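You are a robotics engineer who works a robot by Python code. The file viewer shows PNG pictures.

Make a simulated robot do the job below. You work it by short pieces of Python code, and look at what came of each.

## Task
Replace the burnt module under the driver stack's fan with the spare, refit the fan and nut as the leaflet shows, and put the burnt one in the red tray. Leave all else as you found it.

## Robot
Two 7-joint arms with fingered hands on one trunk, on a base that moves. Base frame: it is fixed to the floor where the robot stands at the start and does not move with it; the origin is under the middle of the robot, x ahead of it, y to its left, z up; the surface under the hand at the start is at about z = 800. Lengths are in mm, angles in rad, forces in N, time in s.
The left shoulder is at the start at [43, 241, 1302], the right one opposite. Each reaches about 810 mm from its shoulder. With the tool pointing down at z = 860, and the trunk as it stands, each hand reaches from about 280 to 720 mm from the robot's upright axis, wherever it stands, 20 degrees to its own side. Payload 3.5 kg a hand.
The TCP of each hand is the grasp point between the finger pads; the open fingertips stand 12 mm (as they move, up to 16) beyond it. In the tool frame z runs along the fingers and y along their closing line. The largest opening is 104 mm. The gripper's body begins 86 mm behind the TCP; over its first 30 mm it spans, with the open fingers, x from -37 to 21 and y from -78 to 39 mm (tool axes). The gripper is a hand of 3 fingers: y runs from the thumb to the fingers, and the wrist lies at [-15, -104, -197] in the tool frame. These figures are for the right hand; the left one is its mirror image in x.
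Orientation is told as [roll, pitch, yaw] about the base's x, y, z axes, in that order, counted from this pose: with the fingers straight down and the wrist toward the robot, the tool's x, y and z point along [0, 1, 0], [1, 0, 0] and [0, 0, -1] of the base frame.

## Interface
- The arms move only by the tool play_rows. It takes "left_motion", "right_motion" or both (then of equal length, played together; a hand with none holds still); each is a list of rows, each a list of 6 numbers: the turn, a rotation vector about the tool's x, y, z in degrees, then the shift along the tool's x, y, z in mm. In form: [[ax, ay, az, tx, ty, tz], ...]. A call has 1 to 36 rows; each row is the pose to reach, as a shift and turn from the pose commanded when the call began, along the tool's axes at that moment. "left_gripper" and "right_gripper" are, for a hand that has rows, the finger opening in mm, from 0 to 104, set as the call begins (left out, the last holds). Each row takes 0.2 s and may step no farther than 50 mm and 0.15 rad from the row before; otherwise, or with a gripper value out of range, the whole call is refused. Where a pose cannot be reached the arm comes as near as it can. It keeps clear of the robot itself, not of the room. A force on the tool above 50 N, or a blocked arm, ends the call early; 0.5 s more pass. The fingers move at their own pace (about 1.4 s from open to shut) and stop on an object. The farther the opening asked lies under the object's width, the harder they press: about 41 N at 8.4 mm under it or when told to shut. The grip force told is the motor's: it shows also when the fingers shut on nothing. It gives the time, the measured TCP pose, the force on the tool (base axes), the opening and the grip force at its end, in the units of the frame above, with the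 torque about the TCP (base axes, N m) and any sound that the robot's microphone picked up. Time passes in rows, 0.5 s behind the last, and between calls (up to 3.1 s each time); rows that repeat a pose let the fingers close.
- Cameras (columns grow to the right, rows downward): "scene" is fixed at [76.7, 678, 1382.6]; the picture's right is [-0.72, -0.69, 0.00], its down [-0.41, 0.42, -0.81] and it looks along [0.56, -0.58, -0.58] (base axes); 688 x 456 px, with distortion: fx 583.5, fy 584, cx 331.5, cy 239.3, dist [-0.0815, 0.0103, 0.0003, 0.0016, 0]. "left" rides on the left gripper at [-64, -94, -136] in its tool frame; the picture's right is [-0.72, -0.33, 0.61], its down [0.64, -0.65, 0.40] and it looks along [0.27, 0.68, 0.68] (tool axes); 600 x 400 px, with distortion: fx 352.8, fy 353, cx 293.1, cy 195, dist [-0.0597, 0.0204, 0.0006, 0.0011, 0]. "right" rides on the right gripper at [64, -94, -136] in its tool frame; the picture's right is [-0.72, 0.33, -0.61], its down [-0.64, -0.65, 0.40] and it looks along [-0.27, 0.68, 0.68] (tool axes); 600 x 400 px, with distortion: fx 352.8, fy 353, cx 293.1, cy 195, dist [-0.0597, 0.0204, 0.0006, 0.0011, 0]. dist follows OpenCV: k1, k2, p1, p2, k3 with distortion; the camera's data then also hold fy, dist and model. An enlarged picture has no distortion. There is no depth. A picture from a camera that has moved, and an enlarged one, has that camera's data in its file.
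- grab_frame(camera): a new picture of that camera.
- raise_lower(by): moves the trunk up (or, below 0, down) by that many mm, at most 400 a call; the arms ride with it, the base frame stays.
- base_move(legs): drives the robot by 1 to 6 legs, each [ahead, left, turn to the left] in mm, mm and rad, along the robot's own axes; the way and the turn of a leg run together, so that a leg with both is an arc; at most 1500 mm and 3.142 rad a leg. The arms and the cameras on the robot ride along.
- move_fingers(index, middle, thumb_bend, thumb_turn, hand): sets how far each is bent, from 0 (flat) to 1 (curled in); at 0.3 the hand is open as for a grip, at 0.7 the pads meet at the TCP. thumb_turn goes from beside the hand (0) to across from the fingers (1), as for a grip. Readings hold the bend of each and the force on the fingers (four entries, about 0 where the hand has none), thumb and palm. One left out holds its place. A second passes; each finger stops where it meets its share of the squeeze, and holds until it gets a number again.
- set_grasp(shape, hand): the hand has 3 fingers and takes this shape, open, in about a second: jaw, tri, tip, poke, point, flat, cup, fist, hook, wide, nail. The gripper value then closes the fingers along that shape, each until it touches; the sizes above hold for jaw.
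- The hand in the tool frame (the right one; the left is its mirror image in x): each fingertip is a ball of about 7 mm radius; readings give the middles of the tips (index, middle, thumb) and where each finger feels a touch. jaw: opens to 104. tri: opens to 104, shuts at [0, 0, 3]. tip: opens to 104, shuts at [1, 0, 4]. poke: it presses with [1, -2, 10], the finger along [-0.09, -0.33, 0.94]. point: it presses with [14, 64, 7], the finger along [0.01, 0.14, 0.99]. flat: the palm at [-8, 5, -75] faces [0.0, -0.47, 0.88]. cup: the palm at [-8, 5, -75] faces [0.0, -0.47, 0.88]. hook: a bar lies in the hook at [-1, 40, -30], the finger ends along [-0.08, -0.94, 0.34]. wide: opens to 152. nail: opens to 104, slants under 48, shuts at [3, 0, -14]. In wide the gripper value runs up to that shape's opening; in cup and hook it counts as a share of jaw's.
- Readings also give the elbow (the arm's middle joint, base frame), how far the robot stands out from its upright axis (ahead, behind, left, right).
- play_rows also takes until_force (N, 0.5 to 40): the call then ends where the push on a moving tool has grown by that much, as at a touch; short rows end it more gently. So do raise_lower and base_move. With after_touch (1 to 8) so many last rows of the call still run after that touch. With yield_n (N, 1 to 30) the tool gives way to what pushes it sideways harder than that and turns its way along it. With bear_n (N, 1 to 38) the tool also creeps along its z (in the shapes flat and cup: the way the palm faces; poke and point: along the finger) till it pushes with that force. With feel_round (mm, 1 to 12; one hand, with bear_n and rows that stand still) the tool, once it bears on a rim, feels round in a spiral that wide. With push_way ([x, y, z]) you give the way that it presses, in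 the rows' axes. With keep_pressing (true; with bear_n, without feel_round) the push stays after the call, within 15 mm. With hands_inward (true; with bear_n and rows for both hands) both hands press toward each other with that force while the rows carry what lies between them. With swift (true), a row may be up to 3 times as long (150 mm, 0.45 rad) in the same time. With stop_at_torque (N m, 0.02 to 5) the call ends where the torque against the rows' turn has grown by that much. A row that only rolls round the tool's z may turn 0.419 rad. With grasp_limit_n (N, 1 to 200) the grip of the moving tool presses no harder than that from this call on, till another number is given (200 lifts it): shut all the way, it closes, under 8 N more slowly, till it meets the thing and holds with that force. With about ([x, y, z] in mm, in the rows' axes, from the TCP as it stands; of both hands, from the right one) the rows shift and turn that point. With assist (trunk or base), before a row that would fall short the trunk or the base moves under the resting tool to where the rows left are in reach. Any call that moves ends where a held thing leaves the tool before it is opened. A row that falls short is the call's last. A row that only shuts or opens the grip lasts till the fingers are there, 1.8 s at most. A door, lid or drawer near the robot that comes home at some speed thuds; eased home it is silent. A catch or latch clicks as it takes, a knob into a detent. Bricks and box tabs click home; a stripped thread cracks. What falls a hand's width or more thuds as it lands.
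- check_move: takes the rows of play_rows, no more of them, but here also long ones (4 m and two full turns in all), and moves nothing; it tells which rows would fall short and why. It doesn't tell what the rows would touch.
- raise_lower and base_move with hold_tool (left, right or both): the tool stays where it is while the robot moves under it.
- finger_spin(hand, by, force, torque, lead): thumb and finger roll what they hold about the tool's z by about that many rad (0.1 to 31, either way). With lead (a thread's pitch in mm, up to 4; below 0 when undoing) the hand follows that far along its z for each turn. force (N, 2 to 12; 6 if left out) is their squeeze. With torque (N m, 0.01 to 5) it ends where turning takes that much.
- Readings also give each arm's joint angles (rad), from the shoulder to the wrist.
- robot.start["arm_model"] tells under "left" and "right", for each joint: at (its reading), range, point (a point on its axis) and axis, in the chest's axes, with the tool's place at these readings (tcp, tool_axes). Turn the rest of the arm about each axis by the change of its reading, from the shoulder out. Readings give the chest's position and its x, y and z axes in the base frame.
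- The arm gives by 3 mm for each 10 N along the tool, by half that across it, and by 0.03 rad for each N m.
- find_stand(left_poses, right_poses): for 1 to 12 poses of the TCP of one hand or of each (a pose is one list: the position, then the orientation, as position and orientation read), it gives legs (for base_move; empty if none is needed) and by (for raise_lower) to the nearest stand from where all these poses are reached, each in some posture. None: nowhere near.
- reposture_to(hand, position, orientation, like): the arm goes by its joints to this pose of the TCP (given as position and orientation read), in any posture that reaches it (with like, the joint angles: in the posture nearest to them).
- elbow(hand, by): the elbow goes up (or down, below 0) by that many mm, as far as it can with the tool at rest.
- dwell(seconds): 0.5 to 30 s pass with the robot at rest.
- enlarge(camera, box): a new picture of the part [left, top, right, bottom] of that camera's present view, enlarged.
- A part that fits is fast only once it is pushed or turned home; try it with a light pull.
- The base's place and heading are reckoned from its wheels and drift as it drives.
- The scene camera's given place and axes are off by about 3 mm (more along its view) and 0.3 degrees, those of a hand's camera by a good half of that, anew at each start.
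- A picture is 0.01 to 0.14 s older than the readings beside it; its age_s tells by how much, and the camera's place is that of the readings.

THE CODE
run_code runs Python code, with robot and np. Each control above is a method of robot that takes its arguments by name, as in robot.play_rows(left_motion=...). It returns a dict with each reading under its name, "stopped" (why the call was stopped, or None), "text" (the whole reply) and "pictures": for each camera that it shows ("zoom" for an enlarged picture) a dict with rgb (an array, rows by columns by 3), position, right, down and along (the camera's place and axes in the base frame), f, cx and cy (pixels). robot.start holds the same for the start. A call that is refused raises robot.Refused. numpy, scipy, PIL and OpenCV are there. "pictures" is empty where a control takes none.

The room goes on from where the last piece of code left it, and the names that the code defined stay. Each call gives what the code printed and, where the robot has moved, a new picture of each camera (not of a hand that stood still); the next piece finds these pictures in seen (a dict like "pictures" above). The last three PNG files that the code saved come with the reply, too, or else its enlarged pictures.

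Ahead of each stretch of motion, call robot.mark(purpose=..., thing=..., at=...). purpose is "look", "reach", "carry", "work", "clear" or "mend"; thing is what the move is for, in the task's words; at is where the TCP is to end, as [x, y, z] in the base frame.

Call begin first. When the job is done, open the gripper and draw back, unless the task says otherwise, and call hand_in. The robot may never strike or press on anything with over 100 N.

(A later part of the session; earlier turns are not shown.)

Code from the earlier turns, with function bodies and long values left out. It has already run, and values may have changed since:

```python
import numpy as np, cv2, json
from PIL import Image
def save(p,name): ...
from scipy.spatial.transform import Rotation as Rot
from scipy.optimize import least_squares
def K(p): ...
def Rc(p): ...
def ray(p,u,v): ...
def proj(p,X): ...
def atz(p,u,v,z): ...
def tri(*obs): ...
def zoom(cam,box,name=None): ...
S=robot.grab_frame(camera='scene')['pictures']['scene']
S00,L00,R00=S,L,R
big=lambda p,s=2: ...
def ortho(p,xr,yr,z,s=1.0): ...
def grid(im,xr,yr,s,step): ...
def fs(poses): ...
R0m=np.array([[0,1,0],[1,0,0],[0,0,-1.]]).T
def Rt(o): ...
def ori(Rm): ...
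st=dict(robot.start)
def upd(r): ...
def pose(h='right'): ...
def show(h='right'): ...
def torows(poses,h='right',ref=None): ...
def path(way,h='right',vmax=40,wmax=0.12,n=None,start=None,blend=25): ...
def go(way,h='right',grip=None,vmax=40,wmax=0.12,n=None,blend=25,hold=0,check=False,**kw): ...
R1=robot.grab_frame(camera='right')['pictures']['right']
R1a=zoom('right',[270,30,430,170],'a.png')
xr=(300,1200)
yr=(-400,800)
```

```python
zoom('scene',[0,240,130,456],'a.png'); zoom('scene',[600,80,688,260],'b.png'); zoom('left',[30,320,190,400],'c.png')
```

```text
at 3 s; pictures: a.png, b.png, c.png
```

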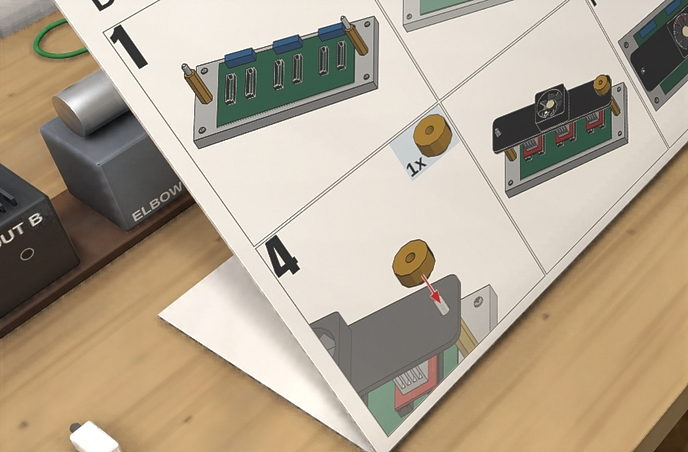

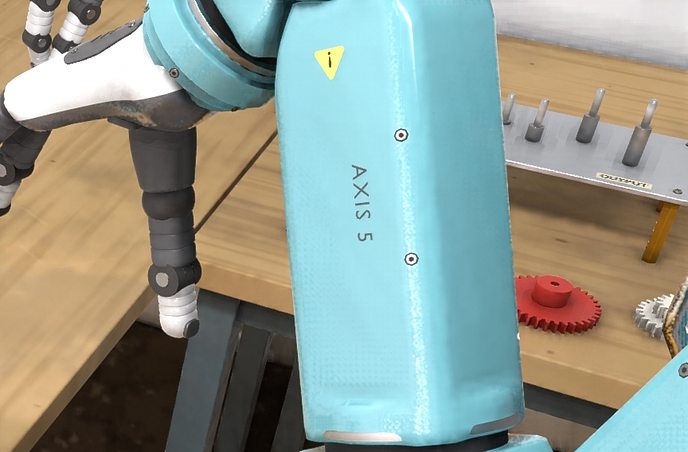

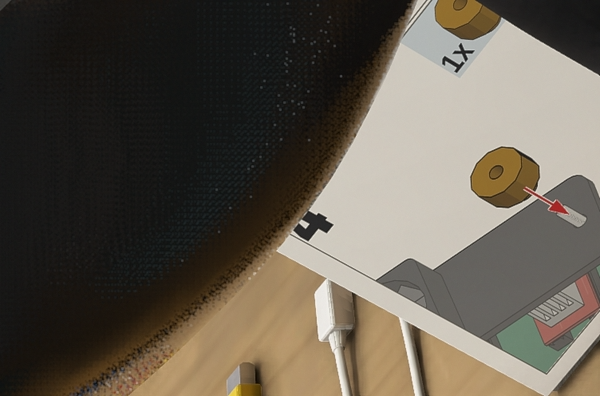

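```python
S1=robot.grab_frame(camera='scene')['pictures']['scene']
xr=(-100,1400);yr=(-1400,200)
Image.fromarray(grid(ortho(S1,xr,yr,800,0.6),xr,yr,0.6,100)).save('a.png')
Image.fromarray(grid(ortho(R00,xr,yr,800,0.6),xr,yr,0.6,100)).save('b.png')
zoom('scene',[380,30,580,200],'c.png')
```

```text
at 3 s; pictures: a.png, b.png, c.png
```

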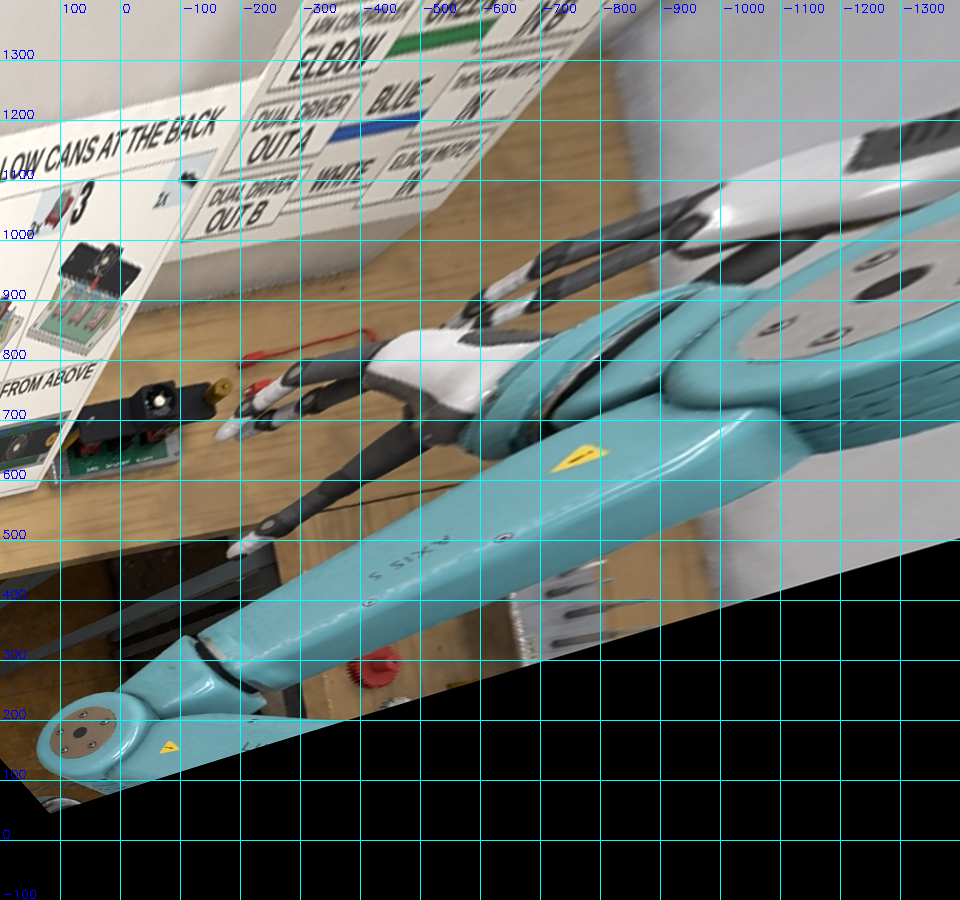

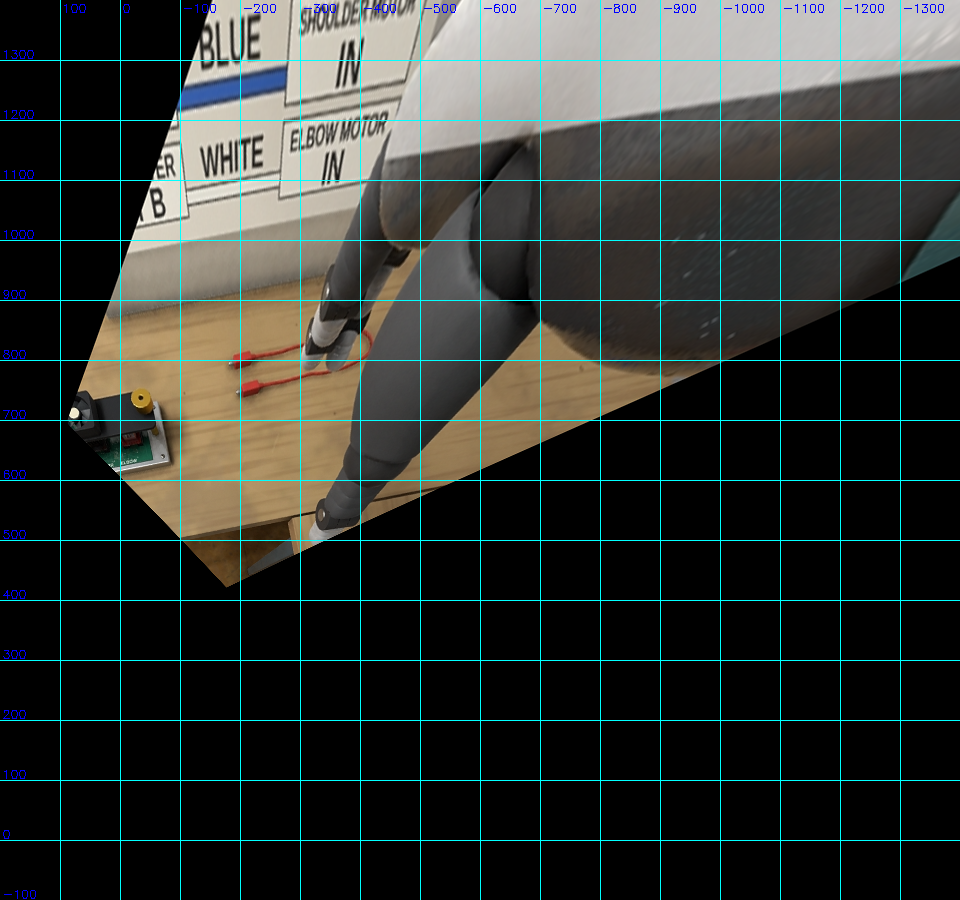

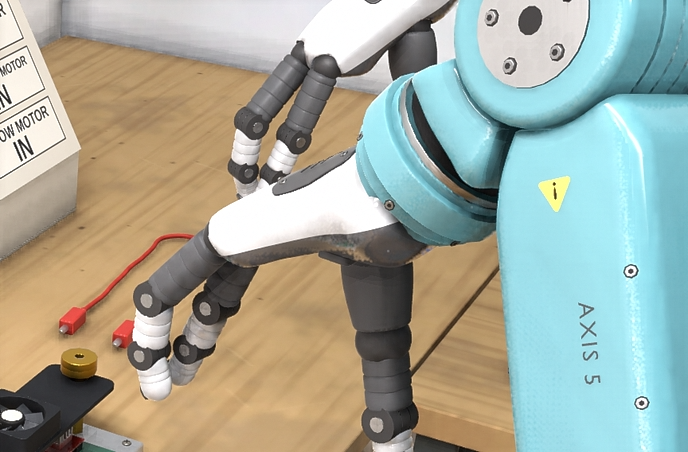

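```python
zoom('right',[230,95,340,185],'a.png'); zoom('right',[260,160,380,290],'b.png'); L1a=zoom('left',[290,30,420,160],'c.png')
```

```text
at 3 s; pictures: a.png, b.png, c.png
```

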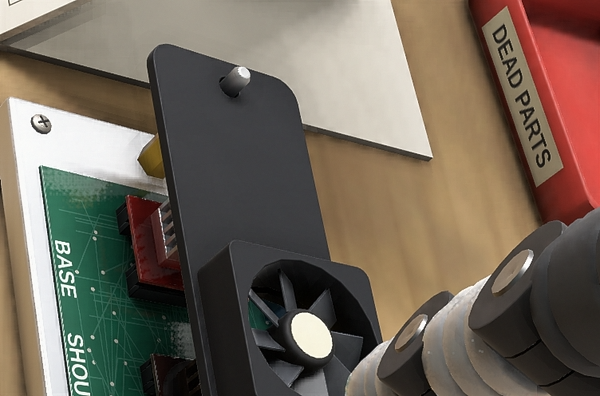

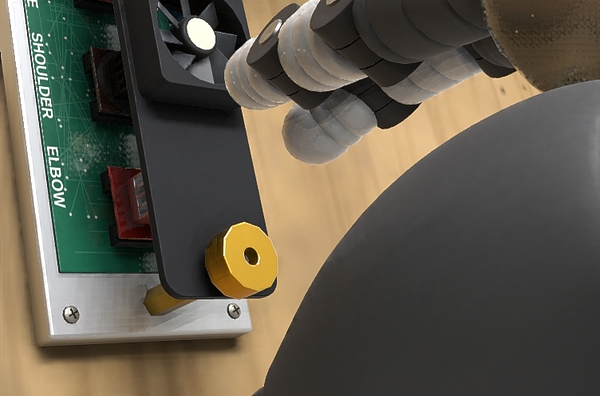

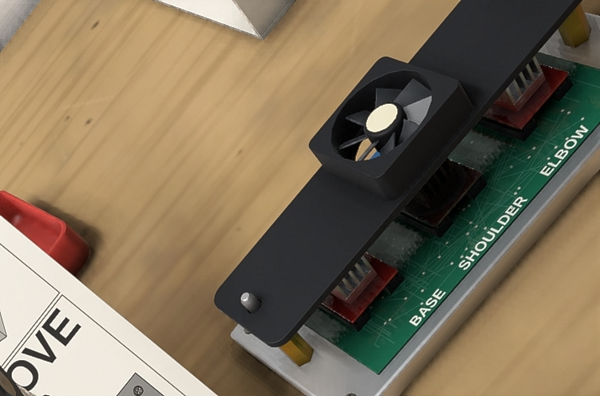

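```python
AM=robot.start['arm_model']
def fk(h,q,chest=None):
    m=AM[h]; T=np.eye(4); pts=[]
    for i in range(7):
        p=np.array(m['point'][i]);a=np.array(m['axis'][i]);a=a/np.linalg.norm(a)
        pts.append((T@np.r_[p,1])[:3])
        Ri=Rot.from_rotvec(a*(q[i]-m['at'][i])).as_matrix();Ti=np.eye(4);Ti[:3,:3]=Ri;Ti[:3,3]=p-Ri@p;T=T@Ti
    tcp=(T@np.r_[m['tcp'],1])[:3];Q=T[:3,:3]@np.array(m['tool_axes']).T
    cp,cA=chest if chest is not None else (np.array(st['chest position']),np.array(st['chest axes']).T)
    return cp+cA@tcp,cA@Q,np.array(pts)@cA.T+cp
def ik(h,p,Q,q0=None,chest=None):
    m=AM[h];q0=np.array(st[h+'_joint angles'] if q0 is None else q0);lo,hi=np.array(m['range']).T
    def f(q):
        a,b,_=fk(h,q,chest);return np.r_[a-p,200*Rot.from_matrix(b@Q.T).as_rotvec(),0.7*(q-q0)]
    s=least_squares(f,np.clip(q0,lo+.03,hi-.03),bounds=(lo+.02,hi-.02));return s.x,np.linalg.norm(s.fun[:6])
a,b,pts=fk('right',st['right_joint angles']);print(a,ori(b),pts[3])
CAM={'right':(np.array([64,-94,-136.]),),'left':(np.array([-64,-94,-136.]),)}
# camera mounts from the readings
def mount(h,pic,pp,QQ): return QQ.T@(pic['position']-pp),Rc(pic)@QQ
MT={'right':mount('right',R1,*pose('right')),'left':mount('left',L00,np.array(robot.start['left_position']),Rt(robot.start['left_orientation']))}
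print(MT)
def vcam(h,p,Q):
    t,M=MT[h];A=M@Q.T
    return dict(position=np.array(p)+Q@t,right=A[0],down=A[1],along=A[2],f=352.8,fy=353,cx=293.1,cy=195,dist=np.array([-0.0597,0.0204,0.0006,0.0011,0]))
maskR=np.zeros((400,600),np.uint8)
cv2.fillPoly(maskR,[np.array([(205,400),(210,370),(290,305),(330,230),(315,205),(293,185),(320,155),(400,110),(450,112),(600,155),(600,400)],np.int32)],1)
maskL=np.zeros((400,600),np.uint8)
cv2.fillPoly(maskL,[np.array([(0,155),(150,110),(195,112),(270,155),(295,185),(260,215),(285,285),(380,370),(385,400),(310,400),(240,342),(145,290),(50,400),(0,400)],np.int32)],1)
def vis(h,p,Q,P):
    c=vcam(h,p,Q);uv=proj(c,P);z=(P-c['position'])@c['along'];cc=(P-c['position'])@Rc(c).T
    ok=(z>0)&(np.hypot(cc[:,0],cc[:,1])<1.2*z)&(uv[:,0]>0)&(uv[:,0]<599)&(uv[:,1]>0)&(uv[:,1]<399)
    m=maskR if h=='right' else maskL
    ok[ok]&=m[uv[ok,1].astype(int),uv[ok,0].astype(int)]==0
    return ok
TH=0.197;eu=np.array([np.cos(TH),np.sin(TH),0]);ev=np.array([-np.sin(TH),np.cos(TH),0]);ez=np.array([0,0,1.])
P=np.array([u*eu+v*ev+800*ez for u in range(480,1130,50) for v in range(470,1200,50)])
res=[]
for pos in ([200,480,1100],[200,520,1020],[150,560,1050],[250,480,1150]):
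  for yaw in (0.8,1.0,1.2,1.4,1.6):
    for pit in (0,-0.3,-0.6):
      for rol in (-0.3,0,0.3):
        Q=Rt([rol,pit,yaw]);res.append((vis('left',np.array(pos),Q,P).mean(),pos,rol,pit,yaw))
res.sort(key=lambda x:-x[0])
for x in res[:25]:
    q,e=ik('left',np.array(x[1]),Rt(x[2:]));print(x,round(e,1),q,fk('left',q)[2][[3,5]].round().tolist())
```

```text
[ 535.32 -149.68 1014.15] [0.  0.  1.1] [ 262.71 -377.54 1144.58]
{'right': (array([  64.64,  -92.51, -134.97]), array([[-0.72,  0.32, -0.61],
       [-0.64, -0.65,  0.41],
       [-0.27,  0.68,  0.68]])), 'left': (array([ -64.33,  -93.31, -137.25]), array([[-0.72, -0.33,  0.61],
       [ 0.64, -0.65,  0.4 ],
       [ 0.27,  0.68,  0.68]]))}
(np.float64(0.958974358974359), [250, 480, 1150], 0.3, -0.3, 0.8) 56.9 [ 0.72  0.    0.64  2.49 -0.86 -1.99 -0.7 ] [[246.0, 258.0, 1077.0], [241.0, 372.0, 1333.0]]
(np.float64(0.9487179487179487), [250, 480, 1150], 0, -0.3, 1.0) 59.6 [ 0.97 -0.04  0.9   2.49 -0.84 -1.99 -0.75] [[292.0, 252.0, 1129.0], [208.0, 409.0, 1345.0]]
(np.float64(0.9282051282051282), [200, 480, 1100], 0.3, -0.6, 0.8) 86.6 [-0.81  1.06 -0.21  2.49 -1.04 -1.99  1.61] [[-57.0, 501.0, 1181.0], [113.0, 302.0, 1080.0]]
(np.float64(0.9282051282051282), [250, 480, 1150], -0.3, 0, 1.4) 32.8 [ 1.16 -0.05  1.04  2.49 -1.04 -1.99 -0.53] [[319.0, 250.0, 1178.0], [188.0, 425.0, 1353.0]]
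(np.float64(0.9230769230769231), [150, 560, 1050], 0, -0.6, 0.8) 0.0 [-0.87 -0.12  1.14  2.48  0.65 -0.56  0.15] [[-192.0, 232.0, 1110.0], [2.0, 429.0, 1154.0]]
(np.float64(0.9230769230769231), [250, 480, 1150], 0, -0.3, 1.2) 52.0 [ 0.72  0.    0.63  2.49 -0.97 -1.99 -0.33] [[246.0, 258.0, 1078.0], [242.0, 371.0, 1334.0]]
(np.float64(0.9179487179487179), [200, 480, 1100], 0, -0.3, 1.0) 82.4 [ 1.11  0.05  1.4   2.49 -0.62 -1.99 -1.14] [[304.0, 285.0, 1155.0], [135.0, 462.0, 1290.0]]
(np.float64(0.9128205128205128), [200, 480, 1100], 0.3, -0.3, 0.8) 85.7 [ 0.53  0.03  0.84  2.49 -0.62 -1.99 -0.64] [[195.0, 273.0, 1041.0], [214.0, 408.0, 1285.0]]
(np.float64(0.9076923076923077), [200, 480, 1100], 0, -0.6, 1.0) 87.9 [-1.13  0.26  0.41  2.49 -1.2  -0.87  1.87] [[-216.0, 330.0, 1171.0], [51.0, 351.0, 1088.0]]
(np.float64(0.9076923076923077), [200, 520, 1020], 0, -0.6, 0.8) 7.1 [-0.66 -0.22  0.95  2.49  0.42 -0.58  0.07] [[-144.0, 196.0, 1067.0], [48.0, 394.0, 1116.0]]
(np.float64(0.9076923076923077), [200, 520, 1020], 0, -0.6, 1.0) 18.8 [-0.46 -0.38  0.94  2.49  0.1  -0.59  0.14] [[-87.0, 150.0, 1043.0], [76.0, 369.0, 1101.0]]
(np.float64(0.9025641025641026), [200, 480, 1100], -0.3, -0.3, 1.2) 79.2 [ 0.16  0.17  1.53  2.49  0.67 -1.99  0.08] [[71.0, 320.0, 1010.0], [56.0, 473.0, 1244.0]]
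(np.float64(0.9025641025641026), [200, 480, 1100], -0.3, -0.6, 1.2) 75.8 [-1.13  0.06  0.6   2.49 -1.13 -0.51  2.1 ] [[-228.0, 276.0, 1169.0], [27.0, 371.0, 1100.0]]
(np.float64(0.9025641025641026), [200, 520, 1020], 0.3, -0.6, 0.8) 19.2 [-0.99  0.42  0.37  2.49 -0.81 -1.16  1.31] [[-180.0, 374.0, 1144.0], [95.0, 354.0, 1096.0]]
(np.float64(0.8974358974358975), [200, 480, 1100], 0, -0.6, 0.8) 71.0 [ 0.73 -0.04  2.2   2.49  0.99 -1.99 -1.12] [[218.0, 251.0, 1054.0], [7.0, 415.0, 1139.0]]
(np.float64(0.8974358974358975), [150, 560, 1050], -0.3, -0.6, 1.0) 0.0 [-0.49 -0.24  1.42  2.42  1.08 -0.83 -0.22] [[-110.0, 196.0, 1044.0], [-14.0, 439.0, 1143.0]]
(np.float64(0.8974358974358975), [250, 480, 1150], -0.3, -0.3, 1.4) 69.0 [ 0.79  0.    0.75  2.49 -0.88 -1.99 -0.15] [[260.0, 261.0, 1091.0], [226.0, 392.0, 1337.0]]
(np.float64(0.882051282051282), [200, 520, 1020], -0.3, -0.6, 1.2) 9.0 [-0.51 -0.38  0.98  2.49  0.26 -0.56  0.3 ] [[-100.0, 150.0, 1050.0], [60.0, 374.0, 1102.0]]
(np.float64(0.8769230769230769), [200, 520, 1020], -0.3, -0.3, 1.2) 22.5 [ 0.12 -0.27  1.49  2.49  0.49 -1.4  -0.16] [[62.0, 188.0, 1004.0], [69.0, 426.0, 1151.0]]
(np.float64(0.8769230769230769), [250, 480, 1150], -0.3, -0.3, 1.2) 69.1 [ 1.2  -0.    1.18  2.49 -0.76 -1.99 -0.78] [[321.0, 266.0, 1184.0], [167.0, 443.0, 1337.0]]
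(np.float64(0.8717948717948718), [200, 480, 1100], -0.3, -0.3, 1.4) 94.2 [ 0.86  0.05  1.29  2.49 -0.52 -1.99 -0.47] [[263.0, 283.0, 1097.0], [147.0, 456.0, 1284.0]]
(np.float64(0.8717948717948718), [250, 480, 1150], 0, -0.6, 1.0) 97.0 [ 0.24  0.37  0.3   2.49 -0.67 -1.99  0.33] [[119.0, 357.0, 1032.0], [262.0, 335.0, 1272.0]]
(np.float64(0.8666666666666667), [250, 480, 1150], 0, -0.6, 0.8) 89.6 [ 0.46  0.16  1.49  2.49  0.67 -1.94 -0.48] [[159.0, 316.0, 1032.0], [82.0, 472.0, 1251.0]]
(np.float64(0.8615384615384616), [200, 480, 1100], -0.3, 0, 1.2) 44.3 [-0.37  0.52  1.29  2.49  0.9  -1.99  0.89] [[-55.0, 414.0, 1073.0], [106.0, 472.0, 1295.0]]
(np.float64(0.8615384615384616), [200, 480, 1100], 0, -0.3, 1.2) 81.0 [ 0.53  0.03  0.82  2.49 -0.75 -1.99 -0.25] [[195.0, 270.0, 1041.0], [219.0, 403.0, 1286.0]]
at 3 s; pictures: none, as the robot has not moved
```

```python
res=[]
for pos in ([220,580,1000],[250,600,1020],[200,620,1040],[260,560,980]):
  for yaw in (0.8,1.0,1.2):
    for pit in (-0.3,-0.45,-0.6):
      for rol in (-0.2,0,0.2):
        Q=Rt([rol,pit,yaw]);res.append((vis('left',np.array(pos),Q,P).mean(),pos,rol,pit,yaw))
res.sort(key=lambda x:-x[0])
for x in res[:12]:
    q,e=ik('left',np.array(x[1]),Rt(x[2:]));print(x,round(e,1),q,fk('left',q)[2][[3,5]].round().tolist())
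r=go([([340,380,1000],[0,-0.2,0.4]),([230,600,1010],[0,-0.45,1.0])],h='left',blend=100,check=True)
```

```text
(np.float64(0.8974358974358975), [200, 620, 1040], 0, -0.45, 0.8) 0.0 [-0.32  0.11  1.3   2.29  0.66 -1.14 -0.14] [[-60.0, 300.0, 1023.0], [64.0, 502.0, 1172.0]]
(np.float64(0.8923076923076924), [220, 580, 1000], 0.2, -0.6, 0.8) 0.0 [-0.57 -0.01  0.84  2.36 -0.1  -0.71  0.41] [[-121.0, 260.0, 1047.0], [100.0, 422.0, 1103.0]]
(np.float64(0.8871794871794871), [220, 580, 1000], 0, -0.6, 0.8) 0.0 [-0.65  0.02  0.94  2.31  0.31 -0.58  0.29] [[-141.0, 271.0, 1062.0], [72.0, 449.0, 1104.0]]
(np.float64(0.8769230769230769), [260, 560, 980], 0.2, -0.45, 0.8) 0.0 [-0.45  0.1   0.71  2.34 -0.15 -0.99  0.41] [[-85.0, 290.0, 1031.0], [152.0, 414.0, 1111.0]]
(np.float64(0.8769230769230769), [260, 560, 980], 0.2, -0.6, 0.8) 0.0 [-0.5   0.03  0.67  2.31 -0.34 -0.76  0.55] [[-100.0, 266.0, 1035.0], [140.0, 402.0, 1083.0]]
(np.float64(0.8717948717948718), [220, 580, 1000], 0, -0.45, 1.0) 0.0 [-0.43  0.01  0.95  2.39  0.1  -1.    0.35] [[-86.0, 267.0, 1028.0], [110.0, 437.0, 1132.0]]
(np.float64(0.8717948717948718), [200, 620, 1040], -0.2, -0.45, 1.0) 0.0 [-0.27  0.07  1.34  2.29  0.66 -1.14  0.  ] [[-49.0, 290.0, 1017.0], [59.0, 500.0, 1166.0]]
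(np.float64(0.8717948717948718), [260, 560, 980], 0, -0.6, 0.8) 0.0 [-0.55  0.02  0.8   2.28  0.07 -0.61  0.39] [[-113.0, 267.0, 1043.0], [112.0, 429.0, 1084.0]]
(np.float64(0.8666666666666667), [220, 580, 1000], 0.2, -0.45, 0.8) 0.0 [-0.51  0.06  0.89  2.39  0.06 -0.97  0.26] [[-104.0, 282.0, 1039.0], [112.0, 434.0, 1131.0]]
(np.float64(0.8666666666666667), [260, 560, 980], 0, -0.6, 1.0) 0.0 [-0.45 -0.04  0.72  2.31 -0.3  -0.76  0.62] [[-86.0, 247.0, 1027.0], [141.0, 402.0, 1084.0]]
(np.float64(0.8615384615384616), [220, 580, 1000], 0, -0.45, 0.8) 0.0 [-0.49  0.04  1.05  2.34  0.46 -0.91  0.09] [[-104.0, 276.0, 1039.0], [84.0, 462.0, 1132.0]]
(np.float64(0.8615384615384616), [220, 580, 1000], -0.2, -0.45, 1.0) 0.0 [-0.44 -0.02  1.09  2.33  0.47 -0.9   0.21] [[-91.0, 260.0, 1030.0], [79.0, 460.0, 1126.0]]
16 left hand would fall short: row 3, 4, 5, 6, 7, 8, 9, 10, 11, 12, 13, 14, 15, 16 (row 3: joint 4 at its end (1 is at the shoulder); short by 7.0 mm and 0.017 rad; another posture of the arm reaches the last pose; with assist the robot looks for a place from which the rows are in reach)
left fingertips at the last pose, as now bent (base frame): [[264.0, 641.0, 1034.0], [250.0, 651.0, 1034.0], [202.0, 555.0, 984.0]]
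at 3 s; pictures: scene
```

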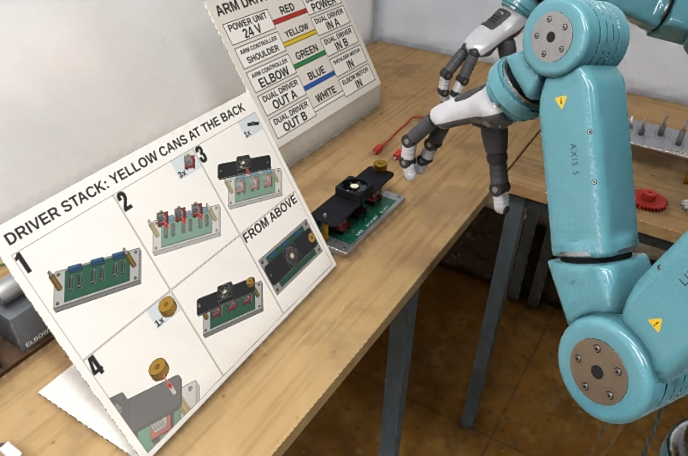

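```python
def ease(n):
    tt=np.linspace(0,1,401); v=np.minimum(1,np.minimum(tt,1-tt)/0.25); c=np.cumsum(v); c=(c-c[0])/(c[-1]-c[0])
    return np.interp(np.arange(1,n+1)/n,tt,c)
def jpath(h,p,Q,n,q1=None):
    q0=np.array(st[h+'_joint angles']); 
    if q1 is None: q1,e=ik(h,np.array(p,float),Q); print('ik err',round(e,1),q1)
    pa,Qa=pose(h); fa,FA,_=fk(h,q0); fb,FB,_=fk(h,q1); out=[]
    for s in ease(n):
        a,b,_=fk(h,q0+(q1-q0)*s)
        w=(1-s)*Rot.from_matrix(Qa@FA.T).as_rotvec()+s*Rot.from_matrix(Q@FB.T).as_rotvec()
        out.append((a+(1-s)*(pa-fa)+s*(np.array(p)-fb),Rot.from_rotvec(w).as_matrix()@b))
    return out
ps=jpath('left',[260,580,1000],Rt([0,-0.45,0.9]),16)
for p,Q in ps: print(p,ori(Q),'u',round(p@eu))
rows=torows(ps,'left'); print(np.abs(np.diff(np.array(rows),axis=0)).max(0))
print(robot.check_move(left_motion=rows)['text'])
```

```text
ik err 0.0 [-0.37  0.09  0.9   2.32  0.15 -1.01  0.29]
[ 379.85  159.99 1035.85] [-0.01 -0.    0.01] u 404
[ 383.9   168.22 1032.71] [-0.02 -0.01  0.04] u 409
[ 389.87  183.09 1027.27] [-0.05 -0.02  0.08] u 418
[ 396.46  206.29 1019.3 ] [-0.07 -0.04  0.15] u 429
[ 401.06  235.91 1009.99] [-0.1  -0.06  0.23] u 439
[ 402.12  268.69 1000.8 ] [-0.11 -0.08  0.31] u 447
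[399.25 304.22 992.22] [-0.12 -0.11  0.4 ] u 451
[392.14 342.01 984.83] [-0.12 -0.14  0.48] u 451
[380.6  381.51 979.23] [-0.12 -0.18  0.56] u 448
[364.56 422.08 976.07] [-0.11 -0.22  0.64] u 440
[344.11 463.04 976.  ] [-0.09 -0.26  0.71] u 428
[319.47 503.65 979.65] [-0.06 -0.32  0.78] u 412
[294.93 538.1  986.3 ] [-0.04 -0.37  0.84] u 395
[275.88 561.85 993.2 ] [-0.02 -0.42  0.87] u 381
[263.95 575.61 998.22] [-0.   -0.44  0.89] u 372
[ 260.  580. 1000.] [ 0.   -0.45  0.9 ] u 368
[ 2.49  3.19  4.63 40.94 24.68  9.27]
every row is in reach
left fingertips at the last pose, as now bent (base frame): [[298.0, 618.0, 1024.0], [285.0, 629.0, 1024.0], [227.0, 538.0, 974.0]]
at 3 s; pictures: scene
```

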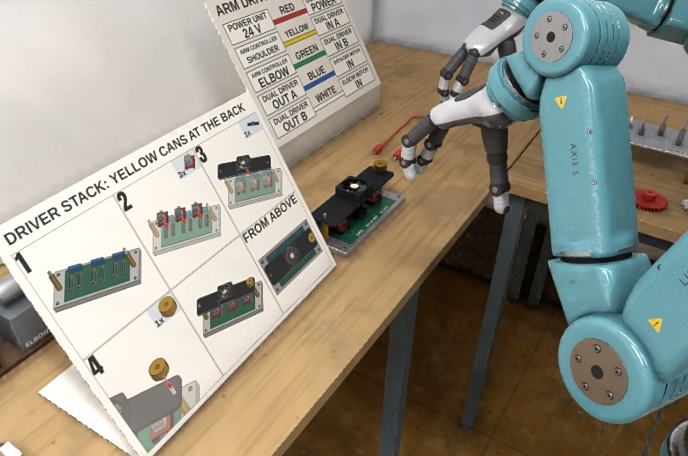

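```python
robot.mark(purpose='look',thing='spare module',at=[260,580,1000])
r=upd(robot.play_rows(left_motion=rows)); show('left')
```

```text
t 6.6 stopped None
  left position [259.3, 579.4, 1001.0]
  left orientation [-0.003, -0.45, 0.903]
  left force [0.6, -0.1, -0.6]
  left moment [0.01, -0.03, -0.01]
  left grip_width 103.9
  left grasp_force 0.1
  left finger forces [0.0, 0.1, 0.0, 0.0, 0.1, 0.0]
  left fingertips [[-5.8, 58.1, 2.5], [10.6, 59.5, 3.5], [-0.1, -58.8, 2.5]]
  left joint angles [-0.55, 0.241, 0.812, 2.327, 0.075, -0.979, 0.592]
  left elbow [-106.2, 332.6, 1056.5]
at 7 s; pictures: scene, left
```

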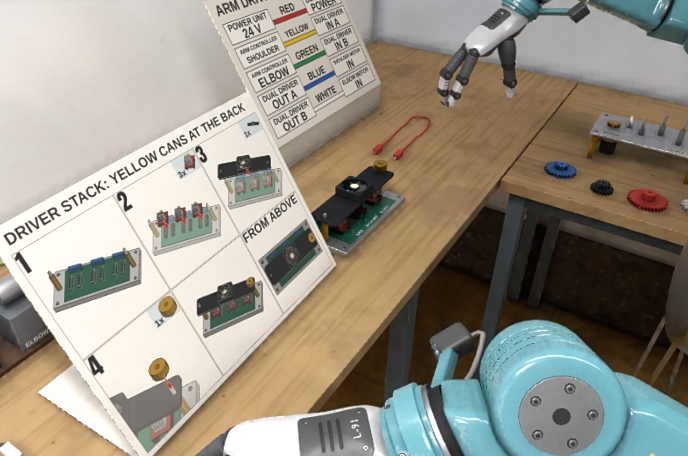

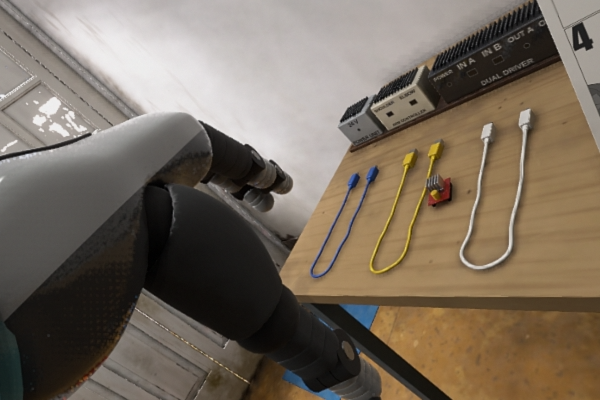

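```python
L2=robot.grab_frame(camera='left')['pictures']['left']
L2a=zoom('left',[390,155,490,222],'a.png')
print({a:b for a,b in L2a.items() if a!='rgb'})
print(atz(L2,440,195,806))
xr=(250,950);yr=(450,1150)
Image.fromarray(grid(ortho(L2,xr,yr,800,1.3),xr,yr,1.3,50)).save('b.png')
zoom('scene',[590,200,688,440],'c.png')
```

```text
{'position': array([ 220.2,  426.8, 1081.9]), 'right': array([ 0.55, -0.47, -0.69]), 'down': array([-0.76,  0.08, -0.65]), 'along': array([ 0.36,  0.88, -0.31]), 'f': 2050.3, 'cx': -564.0, 'cy': 236.7, 'age_s': 0.053}
[488.87 738.58 806.  ]
at 7 s; pictures: a.png, b.png, c.png
```

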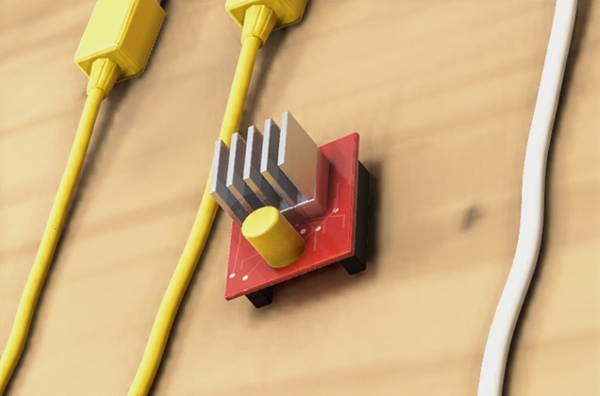

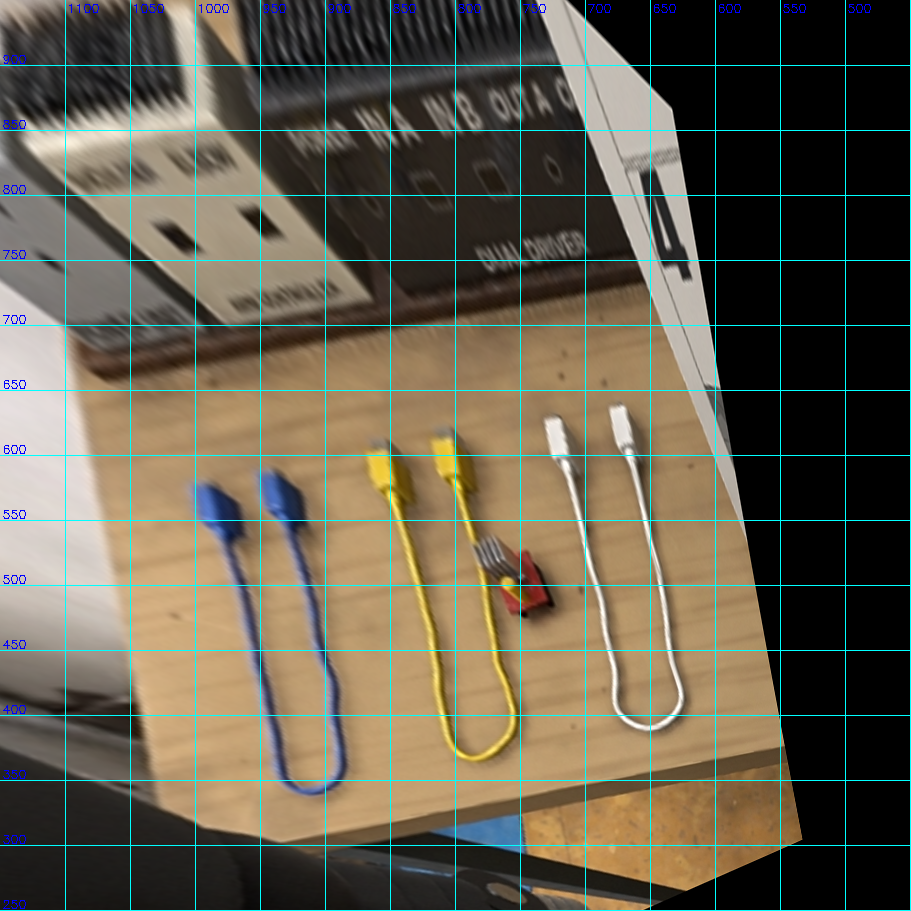

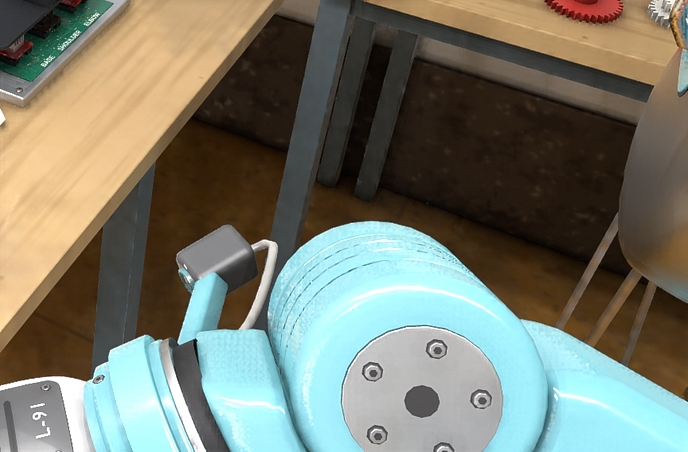

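```python
def uvz(X): X=np.array(X,float); return np.array([X@eu,X@ev,X[2]])
def W(u,v,z): return u*eu+v*ev+z*ez
def up(p,s,name,box=None):
    im=np.asarray(p['rgb']).astype(np.uint8)
    if box: im=im[box[1]:box[3],box[0]:box[2]]
    Image.fromarray(cv2.resize(im,None,fx=s,fy=s,interpolation=cv2.INTER_CUBIC)).save(name)
print('header feet',uvz(atz(L2a,257,308,800)),uvz(atz(L2a,271,303,800)),uvz(atz(L2a,351,274,800)),uvz(atz(L2a,366,269,800)),uvz(atz(L2a,370,175,800)))
for z in (806,808,810):
    print(z,'pcb',[uvz(atz(L2a,*c,z)) for c in ((225,297),(353,251),(357,132))])
for z in (826,828,830,832):
    print(z,'fins',[uvz(atz(L2a,*c,z)) for c in ((210,192),(216,141),(284,163),(288,111))],'can',uvz(atz(L2a,261,222,z-6)))
print('fin foot',[uvz(atz(L2a,*c,808)) for c in ((325,215),(329,163))],'can foot',uvz(atz(L2a,287,253,808)))
print('leaflet left edge',uvz(tri((S,0,252),(L2,538,0))[0]),uvz(atz(S,135,470,800)),[uvz(atz(S,*c,800)) for c in ((39,393),)])
print('leaflet right',uvz([720.72,178.28,1068.56]),uvz([579.84,147.45,807.46]),uvz(tri((S,251,88),(L00,172,32),(R1,436,8))[0]),uvz(tri((S,336,265),(L00,360,187),(R1,216,103))[0]))
print('tray',[uvz(atz(R1a,*c,800)) for c in ((226,186),)],[uvz(atz(R1a,*c,z)) for z in (825,830) for c in ((248,160),(330,188))],uvz(atz(L00,284,112,800)))
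print('table edge',uvz(atz(R1,118,100,800)),uvz(atz(R1,118,390,800)),uvz(atz(L2,500,297,800)),'legs',uvz(atz(R1,57,297,0)),uvz(atz(R1,77,40,0)),uvz([505,-317,0]))
print(st['stands out'],st['chest position'],st['chest axes'],st['trunk travel left (down, up)'])
S2=robot.grab_frame(camera='scene')['pictures']['scene']
_,_,pts=fk('left',st['left_joint angles']);print('wrist',pts[5],proj(S2,pts[5]),(pts[5]-S2['position'])@S2['along'])
up(L2a,3,'a.png',[180,90,400,320])
```

```text
header feet [610.4  638.89 800.  ] [611.03 635.53 800.  ] [614.6  616.99 800.  ] [615.11 613.6  800.  ] [645.69 619.53 800.  ]
806 pcb [array([609.63, 642.97, 806.  ]), array([614.92, 613.01, 806.  ]), array([654.44, 621.13, 806.  ])]
808 pcb [array([607.38, 641.03, 808.  ]), array([612.64, 611.29, 808.  ]), array([651.87, 619.35, 808.  ])]
810 pcb [array([605.13, 639.09, 810.  ]), array([610.35, 609.57, 810.  ]), array([649.3 , 617.57, 810.  ])]
826 fins [array([622.34, 637.29, 826.  ]), array([639.78, 640.72, 826.  ]), array([625.22, 619.64, 826.  ]), array([642.82, 623.16, 826.  ])] can [615.08 626.38 820.  ]
828 fins [array([619.81, 635.24, 828.  ]), array([637.12, 638.64, 828.  ]), array([622.68, 617.73, 828.  ]), array([640.14, 621.23, 828.  ])] can [612.67 624.46 822.  ]
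830 fins [array([617.29, 633.2 , 830.  ]), array([634.46, 636.57, 830.  ]), array([620.13, 615.82, 830.  ]), array([637.45, 619.29, 830.  ])] can [610.26 622.55 824.  ]
832 fins [array([614.77, 631.15, 832.  ]), array([631.8, 634.5, 832. ]), array([617.59, 613.91, 832.  ]), array([634.77, 617.36, 832.  ])] can [607.85 620.63 826.  ]
fin foot [array([626.42, 621.15, 808.  ]), array([643.73, 624.33, 808.  ])] can foot [617.   628.07 808.  ]
leaflet left edge [769.24 447.26 965.01] [591.97 459.59 800.  ] [array([778.73, 453.27, 800.  ])]
leaflet right [ 741.67   33.77 1068.56] [597.48  31.11 807.46] [ 745.7    31.51 1067.35] [598.22  30.91 807.34]
tray [array([849.25, 138.02, 800.  ])] [array([847.94, 141.15, 825.  ]), array([938.23, 148.46, 825.  ]), array([840.88, 134.61, 830.  ]), array([929.78, 141.8 , 830.  ])] [861.48  13.88 800.  ]
table edge [473.95   1.48 800.  ] [ 472.56 -298.51  800.  ] [476.05 534.33 800.  ] legs [511.19 -65.73   0.  ] [518.46 893.38   0.  ] [ 433.19 -409.71    0.  ]
[588.0, 240.0, 643.0, 455.0] [22.8, 0.1, 1302.6] [[0.998, 0.0, -0.063], [0.0, 1.0, 0.0], [0.063, 0.0, 0.998]] [-397.0, 357.0]
wrist [ 135.63  448.87 1133.08] [[546.04 390.68]] 312.7910043614292
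at 7 s; pictures: a.png
```

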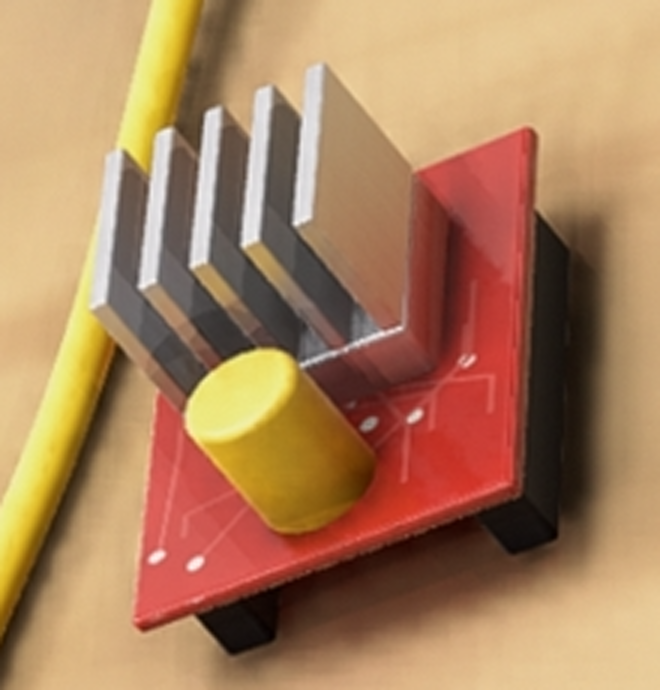

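```python
def Ry(yaw,pitch=0,roll=0): return Rt([roll,pitch,yaw+TH])   # yaw relative to the table
def chest_at(u,v,hd,dz):
    Rz=Rot.from_euler('z',hd).as_matrix(); return (W(u,v,0)+Rz@np.array([22.8,0,1302.6+dz]),Rz@np.array(robot.start['chest axes']).T)
PI=np.pi
tasks={'right':[('nut',W(643,-193,872),Ry(0.9)),('nutdown',W(545,20,810),Ry(0.9)),('fan',W(642,-101,870),Ry(PI/2)),('fanup',W(642,-101,900),Ry(PI/2)),('fandown',W(535,-101,815),Ry(PI/2)),('mod',W(640,-101,842),Ry(PI/2)),('modup',W(640,-101,900),Ry(PI/2)),('tray',W(890,50,830),Ry(0.7,-0.4)),('trayup',W(890,50,880),Ry(0.7,-0.4))],
 'left':[('spare',W(631,627,822),Ry(1.76,0,0.14)),('spareup',W(631,627,900),Ry(1.76,0,0.14)),('ins',W(640,-101,842),Ry(-PI/2,0,0.14)),('insup',W(630,-101,900),Ry(-PI/2,0,0.14)),('fandown',W(535,-101,815),Ry(0)),('fan',W(642,-101,870),Ry(0)),('fanup',W(642,-101,900),Ry(0)),('nutdown',W(545,20,810),Ry(-0.6)),('nut',W(643,-193,872),Ry(-0.6)),('nutup',W(643,-193,900),Ry(-0.6))]}
def evalstand(u,v,hd,dz,verbose=False):
    ch=chest_at(u,v,hd,dz);worst=[]
    for h in tasks:
        q0=np.array([0.5,0.5,-0.5 if h=='right' else 0.5,1.6,0,-1.2,0])
        for n,p,Q in tasks[h]:
            q,e=ik(h,p,Q,q0,ch);lo,hi=np.array(AM[h]['range']).T;pts=fk(h,q,ch)[2]
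            d=np.linalg.norm(pts[5]-pts[1]);m=np.minimum(q-lo,hi-q).min();worst.append((h,n,round(e,1),round(d),round(m,2)))
            if verbose: print(h,n,round(e,1),round(d),q,'elbow',uvz(pts[3]).round(),'wrist',uvz(pts[5]).round())
    return worst
print('tilt check: wrist at insertion',uvz(W(640,-101,842)+Ry(-PI/2,0,0.14)@[15,-104,-197]),uvz(W(631,627,822)+Ry(1.76,0,0.14)@[15,-104,-197]))
for s in ((210,60,TH,-150),(210,60,TH,-220),(210,100,TH,-200),(210,30,TH,-200),(200,60,TH+0.1,-200)):
    w=evalstand(*s);print(s,max(x[2] for x in w),sorted(w,key=lambda x:-x[3])[:3],sorted(w,key=lambda x:x[4])[:2])
evalstand(210,60,TH,-200,True)
r=robot.find_stand(right_poses=[list(p)+list(ori(Q)) for n,p,Q in tasks['right']],left_poses=[list(p)+list(ori(Q)) for n,p,Q in tasks['left']]);print(r['text'])
```

```text
tilt check: wrist at insertion [ 627.36    3.   1039.17] [ 662.97  527.23 1019.17]
(210, 60, 0.197, -150) 5.9 [('right', 'tray', np.float64(0.0), 556, np.float64(0.33)), ('right', 'trayup', np.float64(0.0), 542, np.float64(0.36)), ('left', 'nut', np.float64(5.9), 525, np.float64(0.02))] [('left', 'spareup', np.float64(0.0), 472, np.float64(0.02)), ('left', 'ins', np.float64(0.0), 491, np.float64(0.02))]
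(210, 60, 0.197, -220) 12.3 [('right', 'tray', np.float64(0.0), 537, np.float64(0.37)), ('right', 'trayup', np.float64(0.0), 529, np.float64(0.37)), ('left', 'nut', np.float64(4.6), 520, np.float64(0.02))] [('left', 'spareup', np.float64(0.0), 469, np.float64(0.02)), ('left', 'ins', np.float64(0.0), 480, np.float64(0.02))]
(210, 100, 0.197, -200) 32.7 [('right', 'tray', np.float64(0.0), 535, np.float64(0.43)), ('right', 'trayup', np.float64(0.0), 525, np.float64(0.44)), ('left', 'nut', np.float64(32.7), 520, np.float64(0.02))] [('left', 'spare', np.float64(0.0), 458, np.float64(0.02)), ('left', 'spareup', np.float64(0.0), 451, np.float64(0.02))]
(210, 30, 0.197, -200) 0.0 [('right', 'tray', np.float64(0.0), 548, np.float64(0.3)), ('right', 'trayup', np.float64(0.0), 539, np.float64(0.31)), ('left', 'nut', np.float64(0.0), 502, np.float64(0.02))] [('left', 'spareup', np.float64(0.0), 484, np.float64(0.02)), ('left', 'insup', np.float64(0.0), 452, np.float64(0.02))]
(200, 60, 0.29700000000000004, -200) 28.8 [('right', 'tray', np.float64(0.0), 527, np.float64(0.49)), ('right', 'trayup', np.float64(0.0), 517, np.float64(0.49)), ('left', 'nut', np.float64(28.8), 516, np.float64(0.02))] [('left', 'spareup', np.float64(0.0), 497, np.float64(0.02)), ('left', 'ins', np.float64(0.0), 511, np.float64(0.02))]
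right nut 0.0 354 [ 0.52  0.68 -0.1   2.04  1.17 -1.67 -0.31] elbow [ 382. -367.  901.] wrist [ 590. -284. 1069.]
right nutdown 0.0 279 [ 0.4   0.3  -0.67  2.34  0.53 -1.69  0.12] elbow [ 372. -254.  832.] wrist [ 492.  -71. 1007.]
right fan 0.0 406 [ 0.75  0.42 -0.31  1.8   1.3  -1.88 -0.78] elbow [ 450. -296.  902.] wrist [ 657. -205. 1067.]
right fanup 0.0 405 [ 0.81  0.41 -0.29  1.8   1.33 -1.93 -0.72] elbow [ 464. -293.  915.] wrist [ 657. -205. 1097.]
right fandown 0.0 311 [ 0.4   0.67 -0.35  2.21  1.35 -1.64 -0.66] elbow [ 357. -360.  881.] wrist [ 550. -205. 1012.]
right mod 0.0 408 [ 0.68  0.43 -0.32  1.79  1.27 -1.83 -0.83] elbow [ 436. -299.  891.] wrist [ 655. -205. 1039.]
right modup 0.0 403 [ 0.81  0.41 -0.29  1.81  1.34 -1.93 -0.71] elbow [ 462. -294.  914.] wrist [ 655. -205. 1097.]
right tray 0.0 542 [ 0.95 -0.04 -0.38  0.96  0.7  -0.84 -0.48] elbow [ 503. -158.  933.] wrist [767. -73. 971.]
right trayup 0.0 532 [ 1.01 -0.03 -0.37  1.04  0.66 -0.95 -0.39] elbow [ 512. -160.  946.] wrist [ 767.  -73. 1021.]
left spare 0.0 476 [ 0.72  0.3   0.42  1.43 -0.74 -1.93  0.86] elbow [447. 402. 892.] wrist [ 663.  527. 1019.]
left spareup 0.0 469 [ 0.9   0.27  0.47  1.47 -0.94 -1.99  0.64] elbow [484. 393. 929.] wrist [ 663.  527. 1097.]
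left ins 0.0 482 [ 0.77 -0.38 -0.6   1.39  0.52 -1.6  -0.73] elbow [448. 173. 908.] wrist [ 627.    3. 1039.]
left insup 0.0 470 [ 0.88 -0.38 -0.62  1.46  0.6  -1.7  -0.6 ] elbow [469. 173. 931.] wrist [ 617.    3. 1097.]
left fandown 2.8 433 [ 0.64 -0.38 -1.24  1.67 -0.21 -1.99  1.17] elbow [407. 163. 880.] wrist [ 431.  -83. 1010.]
left fan 0.0 481 [ 1.02 -0.38 -1.09  1.4   0.11 -1.87  1.16] elbow [481. 165. 956.] wrist [ 538.  -86. 1067.]
left fanup 0.0 480 [ 1.12 -0.38 -1.1   1.41  0.21 -1.92  1.2 ] elbow [495. 165. 980.] wrist [ 538.  -86. 1097.]
left nutdown 0.0 314 [ 0.22 -0.17 -0.75  2.2  -0.12 -1.79  0.1 ] elbow [319. 229. 814.] wrist [ 467.   91. 1007.]
left nut 4.7 520 [ 1.52 -0.38 -1.57  1.13  0.92 -1.18  1.02] elbow [ 520.  162. 1072.] wrist [ 565. -115. 1068.]
left nutup 4.6 520 [ 1.61 -0.38 -1.57  1.14  1.01 -1.18  1.03] elbow [ 522.  162. 1096.] wrist [ 565. -115. 1096.]
legs: None
by: None
at 7 s; pictures: scene
```

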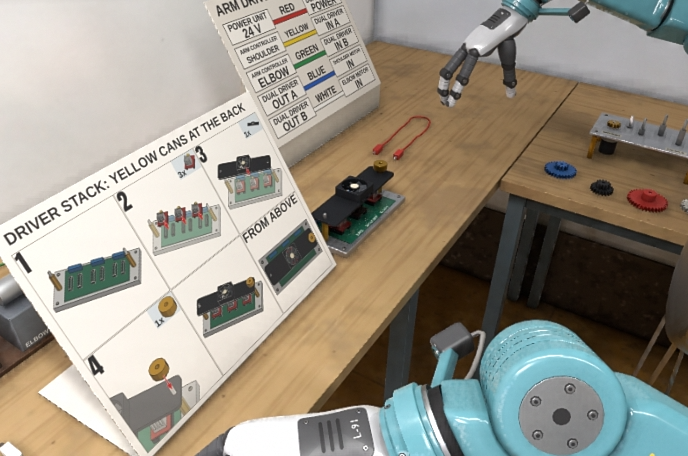

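```python
def ikm(h,p,Q,ch,q0=None):
    lo,hi=np.array(AM[h]['range']).T
    if q0 is None: q0=np.array([0.6,0.4,-0.5,1.6,0,-1.2,0])
    def f(q):
        a,b,_=fk(h,q,ch);m=np.minimum(q-lo,hi-q);m[3]=min(hi[3]-q[3],q[3]-0.3)
        return np.r_[a-p,200*Rot.from_matrix(b@Q.T).as_rotvec(),0.05*(q-q0),3*np.maximum(0,0.5-m)**2]
    s=least_squares(f,q0,bounds=(lo,hi),max_nfev=40);q=s.x;m=np.minimum(q-lo,hi-q);m[3]=min(hi[3]-q[3],q[3]-0.3)
    return q,np.linalg.norm(s.fun[:6]),m.min()
T2=[('right',t) for t in tasks['right'] if t[0] in('nut','fanup','fandown','mod','tray')]+[('left',t) for t in tasks['left'] if t[0] in('spare','spareup','ins','insup','fandown','fan','nut')]
import time;t0=time.time()
for s in ((210,-40,TH,0),(210,-40,TH,-100),(210,-40,TH,-180),(210,0,TH,-100),(210,0,TH-0.15,-100),(210,-80,TH,-100)):
    ch=chest_at(*s);o=[]
    for h,(n,p,Q) in T2:
        q,e,m=ikm(h,p,Q,ch);o.append(f"{h[0]}.{n}:{m:.2f}" if e<1 else f"{h[0]}.{n}:X{e:.0f}")
    print(np.round(s,2),' '.join(o))
print(time.time()-t0)
sel=lambda h,ns:[list(p)+list(ori(Q)) for n,p,Q in tasks[h] if n in ns]
print(robot.find_stand(right_poses=sel('right',('nut','fan','fanup','fandown','mod')),left_poses=sel('left',('ins','insup','fandown','fan','nut')))['text'])
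print(robot.find_stand(right_poses=sel('right',('nut','fan','fanup','fandown','mod')),left_poses=sel('left',('ins','insup','fandown','fan','nut','spare')))['text'])
print(robot.find_stand(right_poses=sel('right',('nut','fan','fanup','fandown','mod')),left_poses=sel('left',('ins','insup','spare')))['text'])
print(robot.find_stand(right_poses=sel('right',('tray',)))['text'])
print(robot.find_stand(left_poses=sel('left',('spare',)))['text'])
```

```text
[210.  -40.    0.2   0. ] r.nut:0.73 r.fanup:0.57 r.fandown:0.79 r.mod:0.63 r.tray:X60 l.spare:X9 l.spareup:0.43 l.ins:0.48 l.insup:0.52 l.fandown:0.38 l.fan:0.38 l.nut:0.30
[ 210.   -40.     0.2 -100. ] r.nut:0.48 r.fanup:0.45 r.fandown:0.50 r.mod:0.48 r.tray:X16 l.spare:0.47 l.spareup:0.38 l.ins:0.53 l.insup:0.55 l.fandown:0.30 l.fan:0.31 l.nut:0.34
[ 210.   -40.     0.2 -180. ] r.nut:0.34 r.fanup:0.41 r.fandown:0.36 r.mod:0.42 r.tray:0.23 l.spare:0.35 l.spareup:0.30 l.ins:0.53 l.insup:0.48 l.fandown:0.23 l.fan:0.26 l.nut:0.35
[ 210.     0.     0.2 -100. ] r.nut:0.51 r.fanup:0.42 r.fandown:0.48 r.mod:0.47 r.tray:X5 l.spare:0.41 l.spareup:0.30 l.ins:0.49 l.insup:0.49 l.fandown:0.25 l.fan:0.34 l.nut:0.21
[ 210.      0.      0.05 -100.  ] r.nut:0.49 r.fanup:0.45 r.fandown:0.47 r.mod:0.49 r.tray:X34 l.spare:0.34 l.spareup:0.30 l.ins:0.57 l.insup:0.57 l.fandown:0.26 l.fan:0.23 l.nut:0.37
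[ 210.   -80.     0.2 -100. ] r.nut:0.50 r.fanup:0.45 r.fandown:0.52 r.mod:0.51 r.tray:X30 l.spare:0.12 l.spareup:0.42 l.ins:0.56 l.insup:0.51 l.fandown:0.31 l.fan:0.26 l.nut:0.44
10.085323810577393
legs: [[150.0, 0.0, 0.0]]
by: -200.0
legs: [[225.0, 75.0, 0.0]]
by: -100.0
legs: [[150.0, 75.0, 0.0]]
by: -200.0
legs: [[150.0, 75.0, 0.0], [0.0, 0.0, 0.262]]
by: -300.0
legs: [[150.0, 150.0, 0.0]]
by: -100.0
at 7 s; pictures: scene
```

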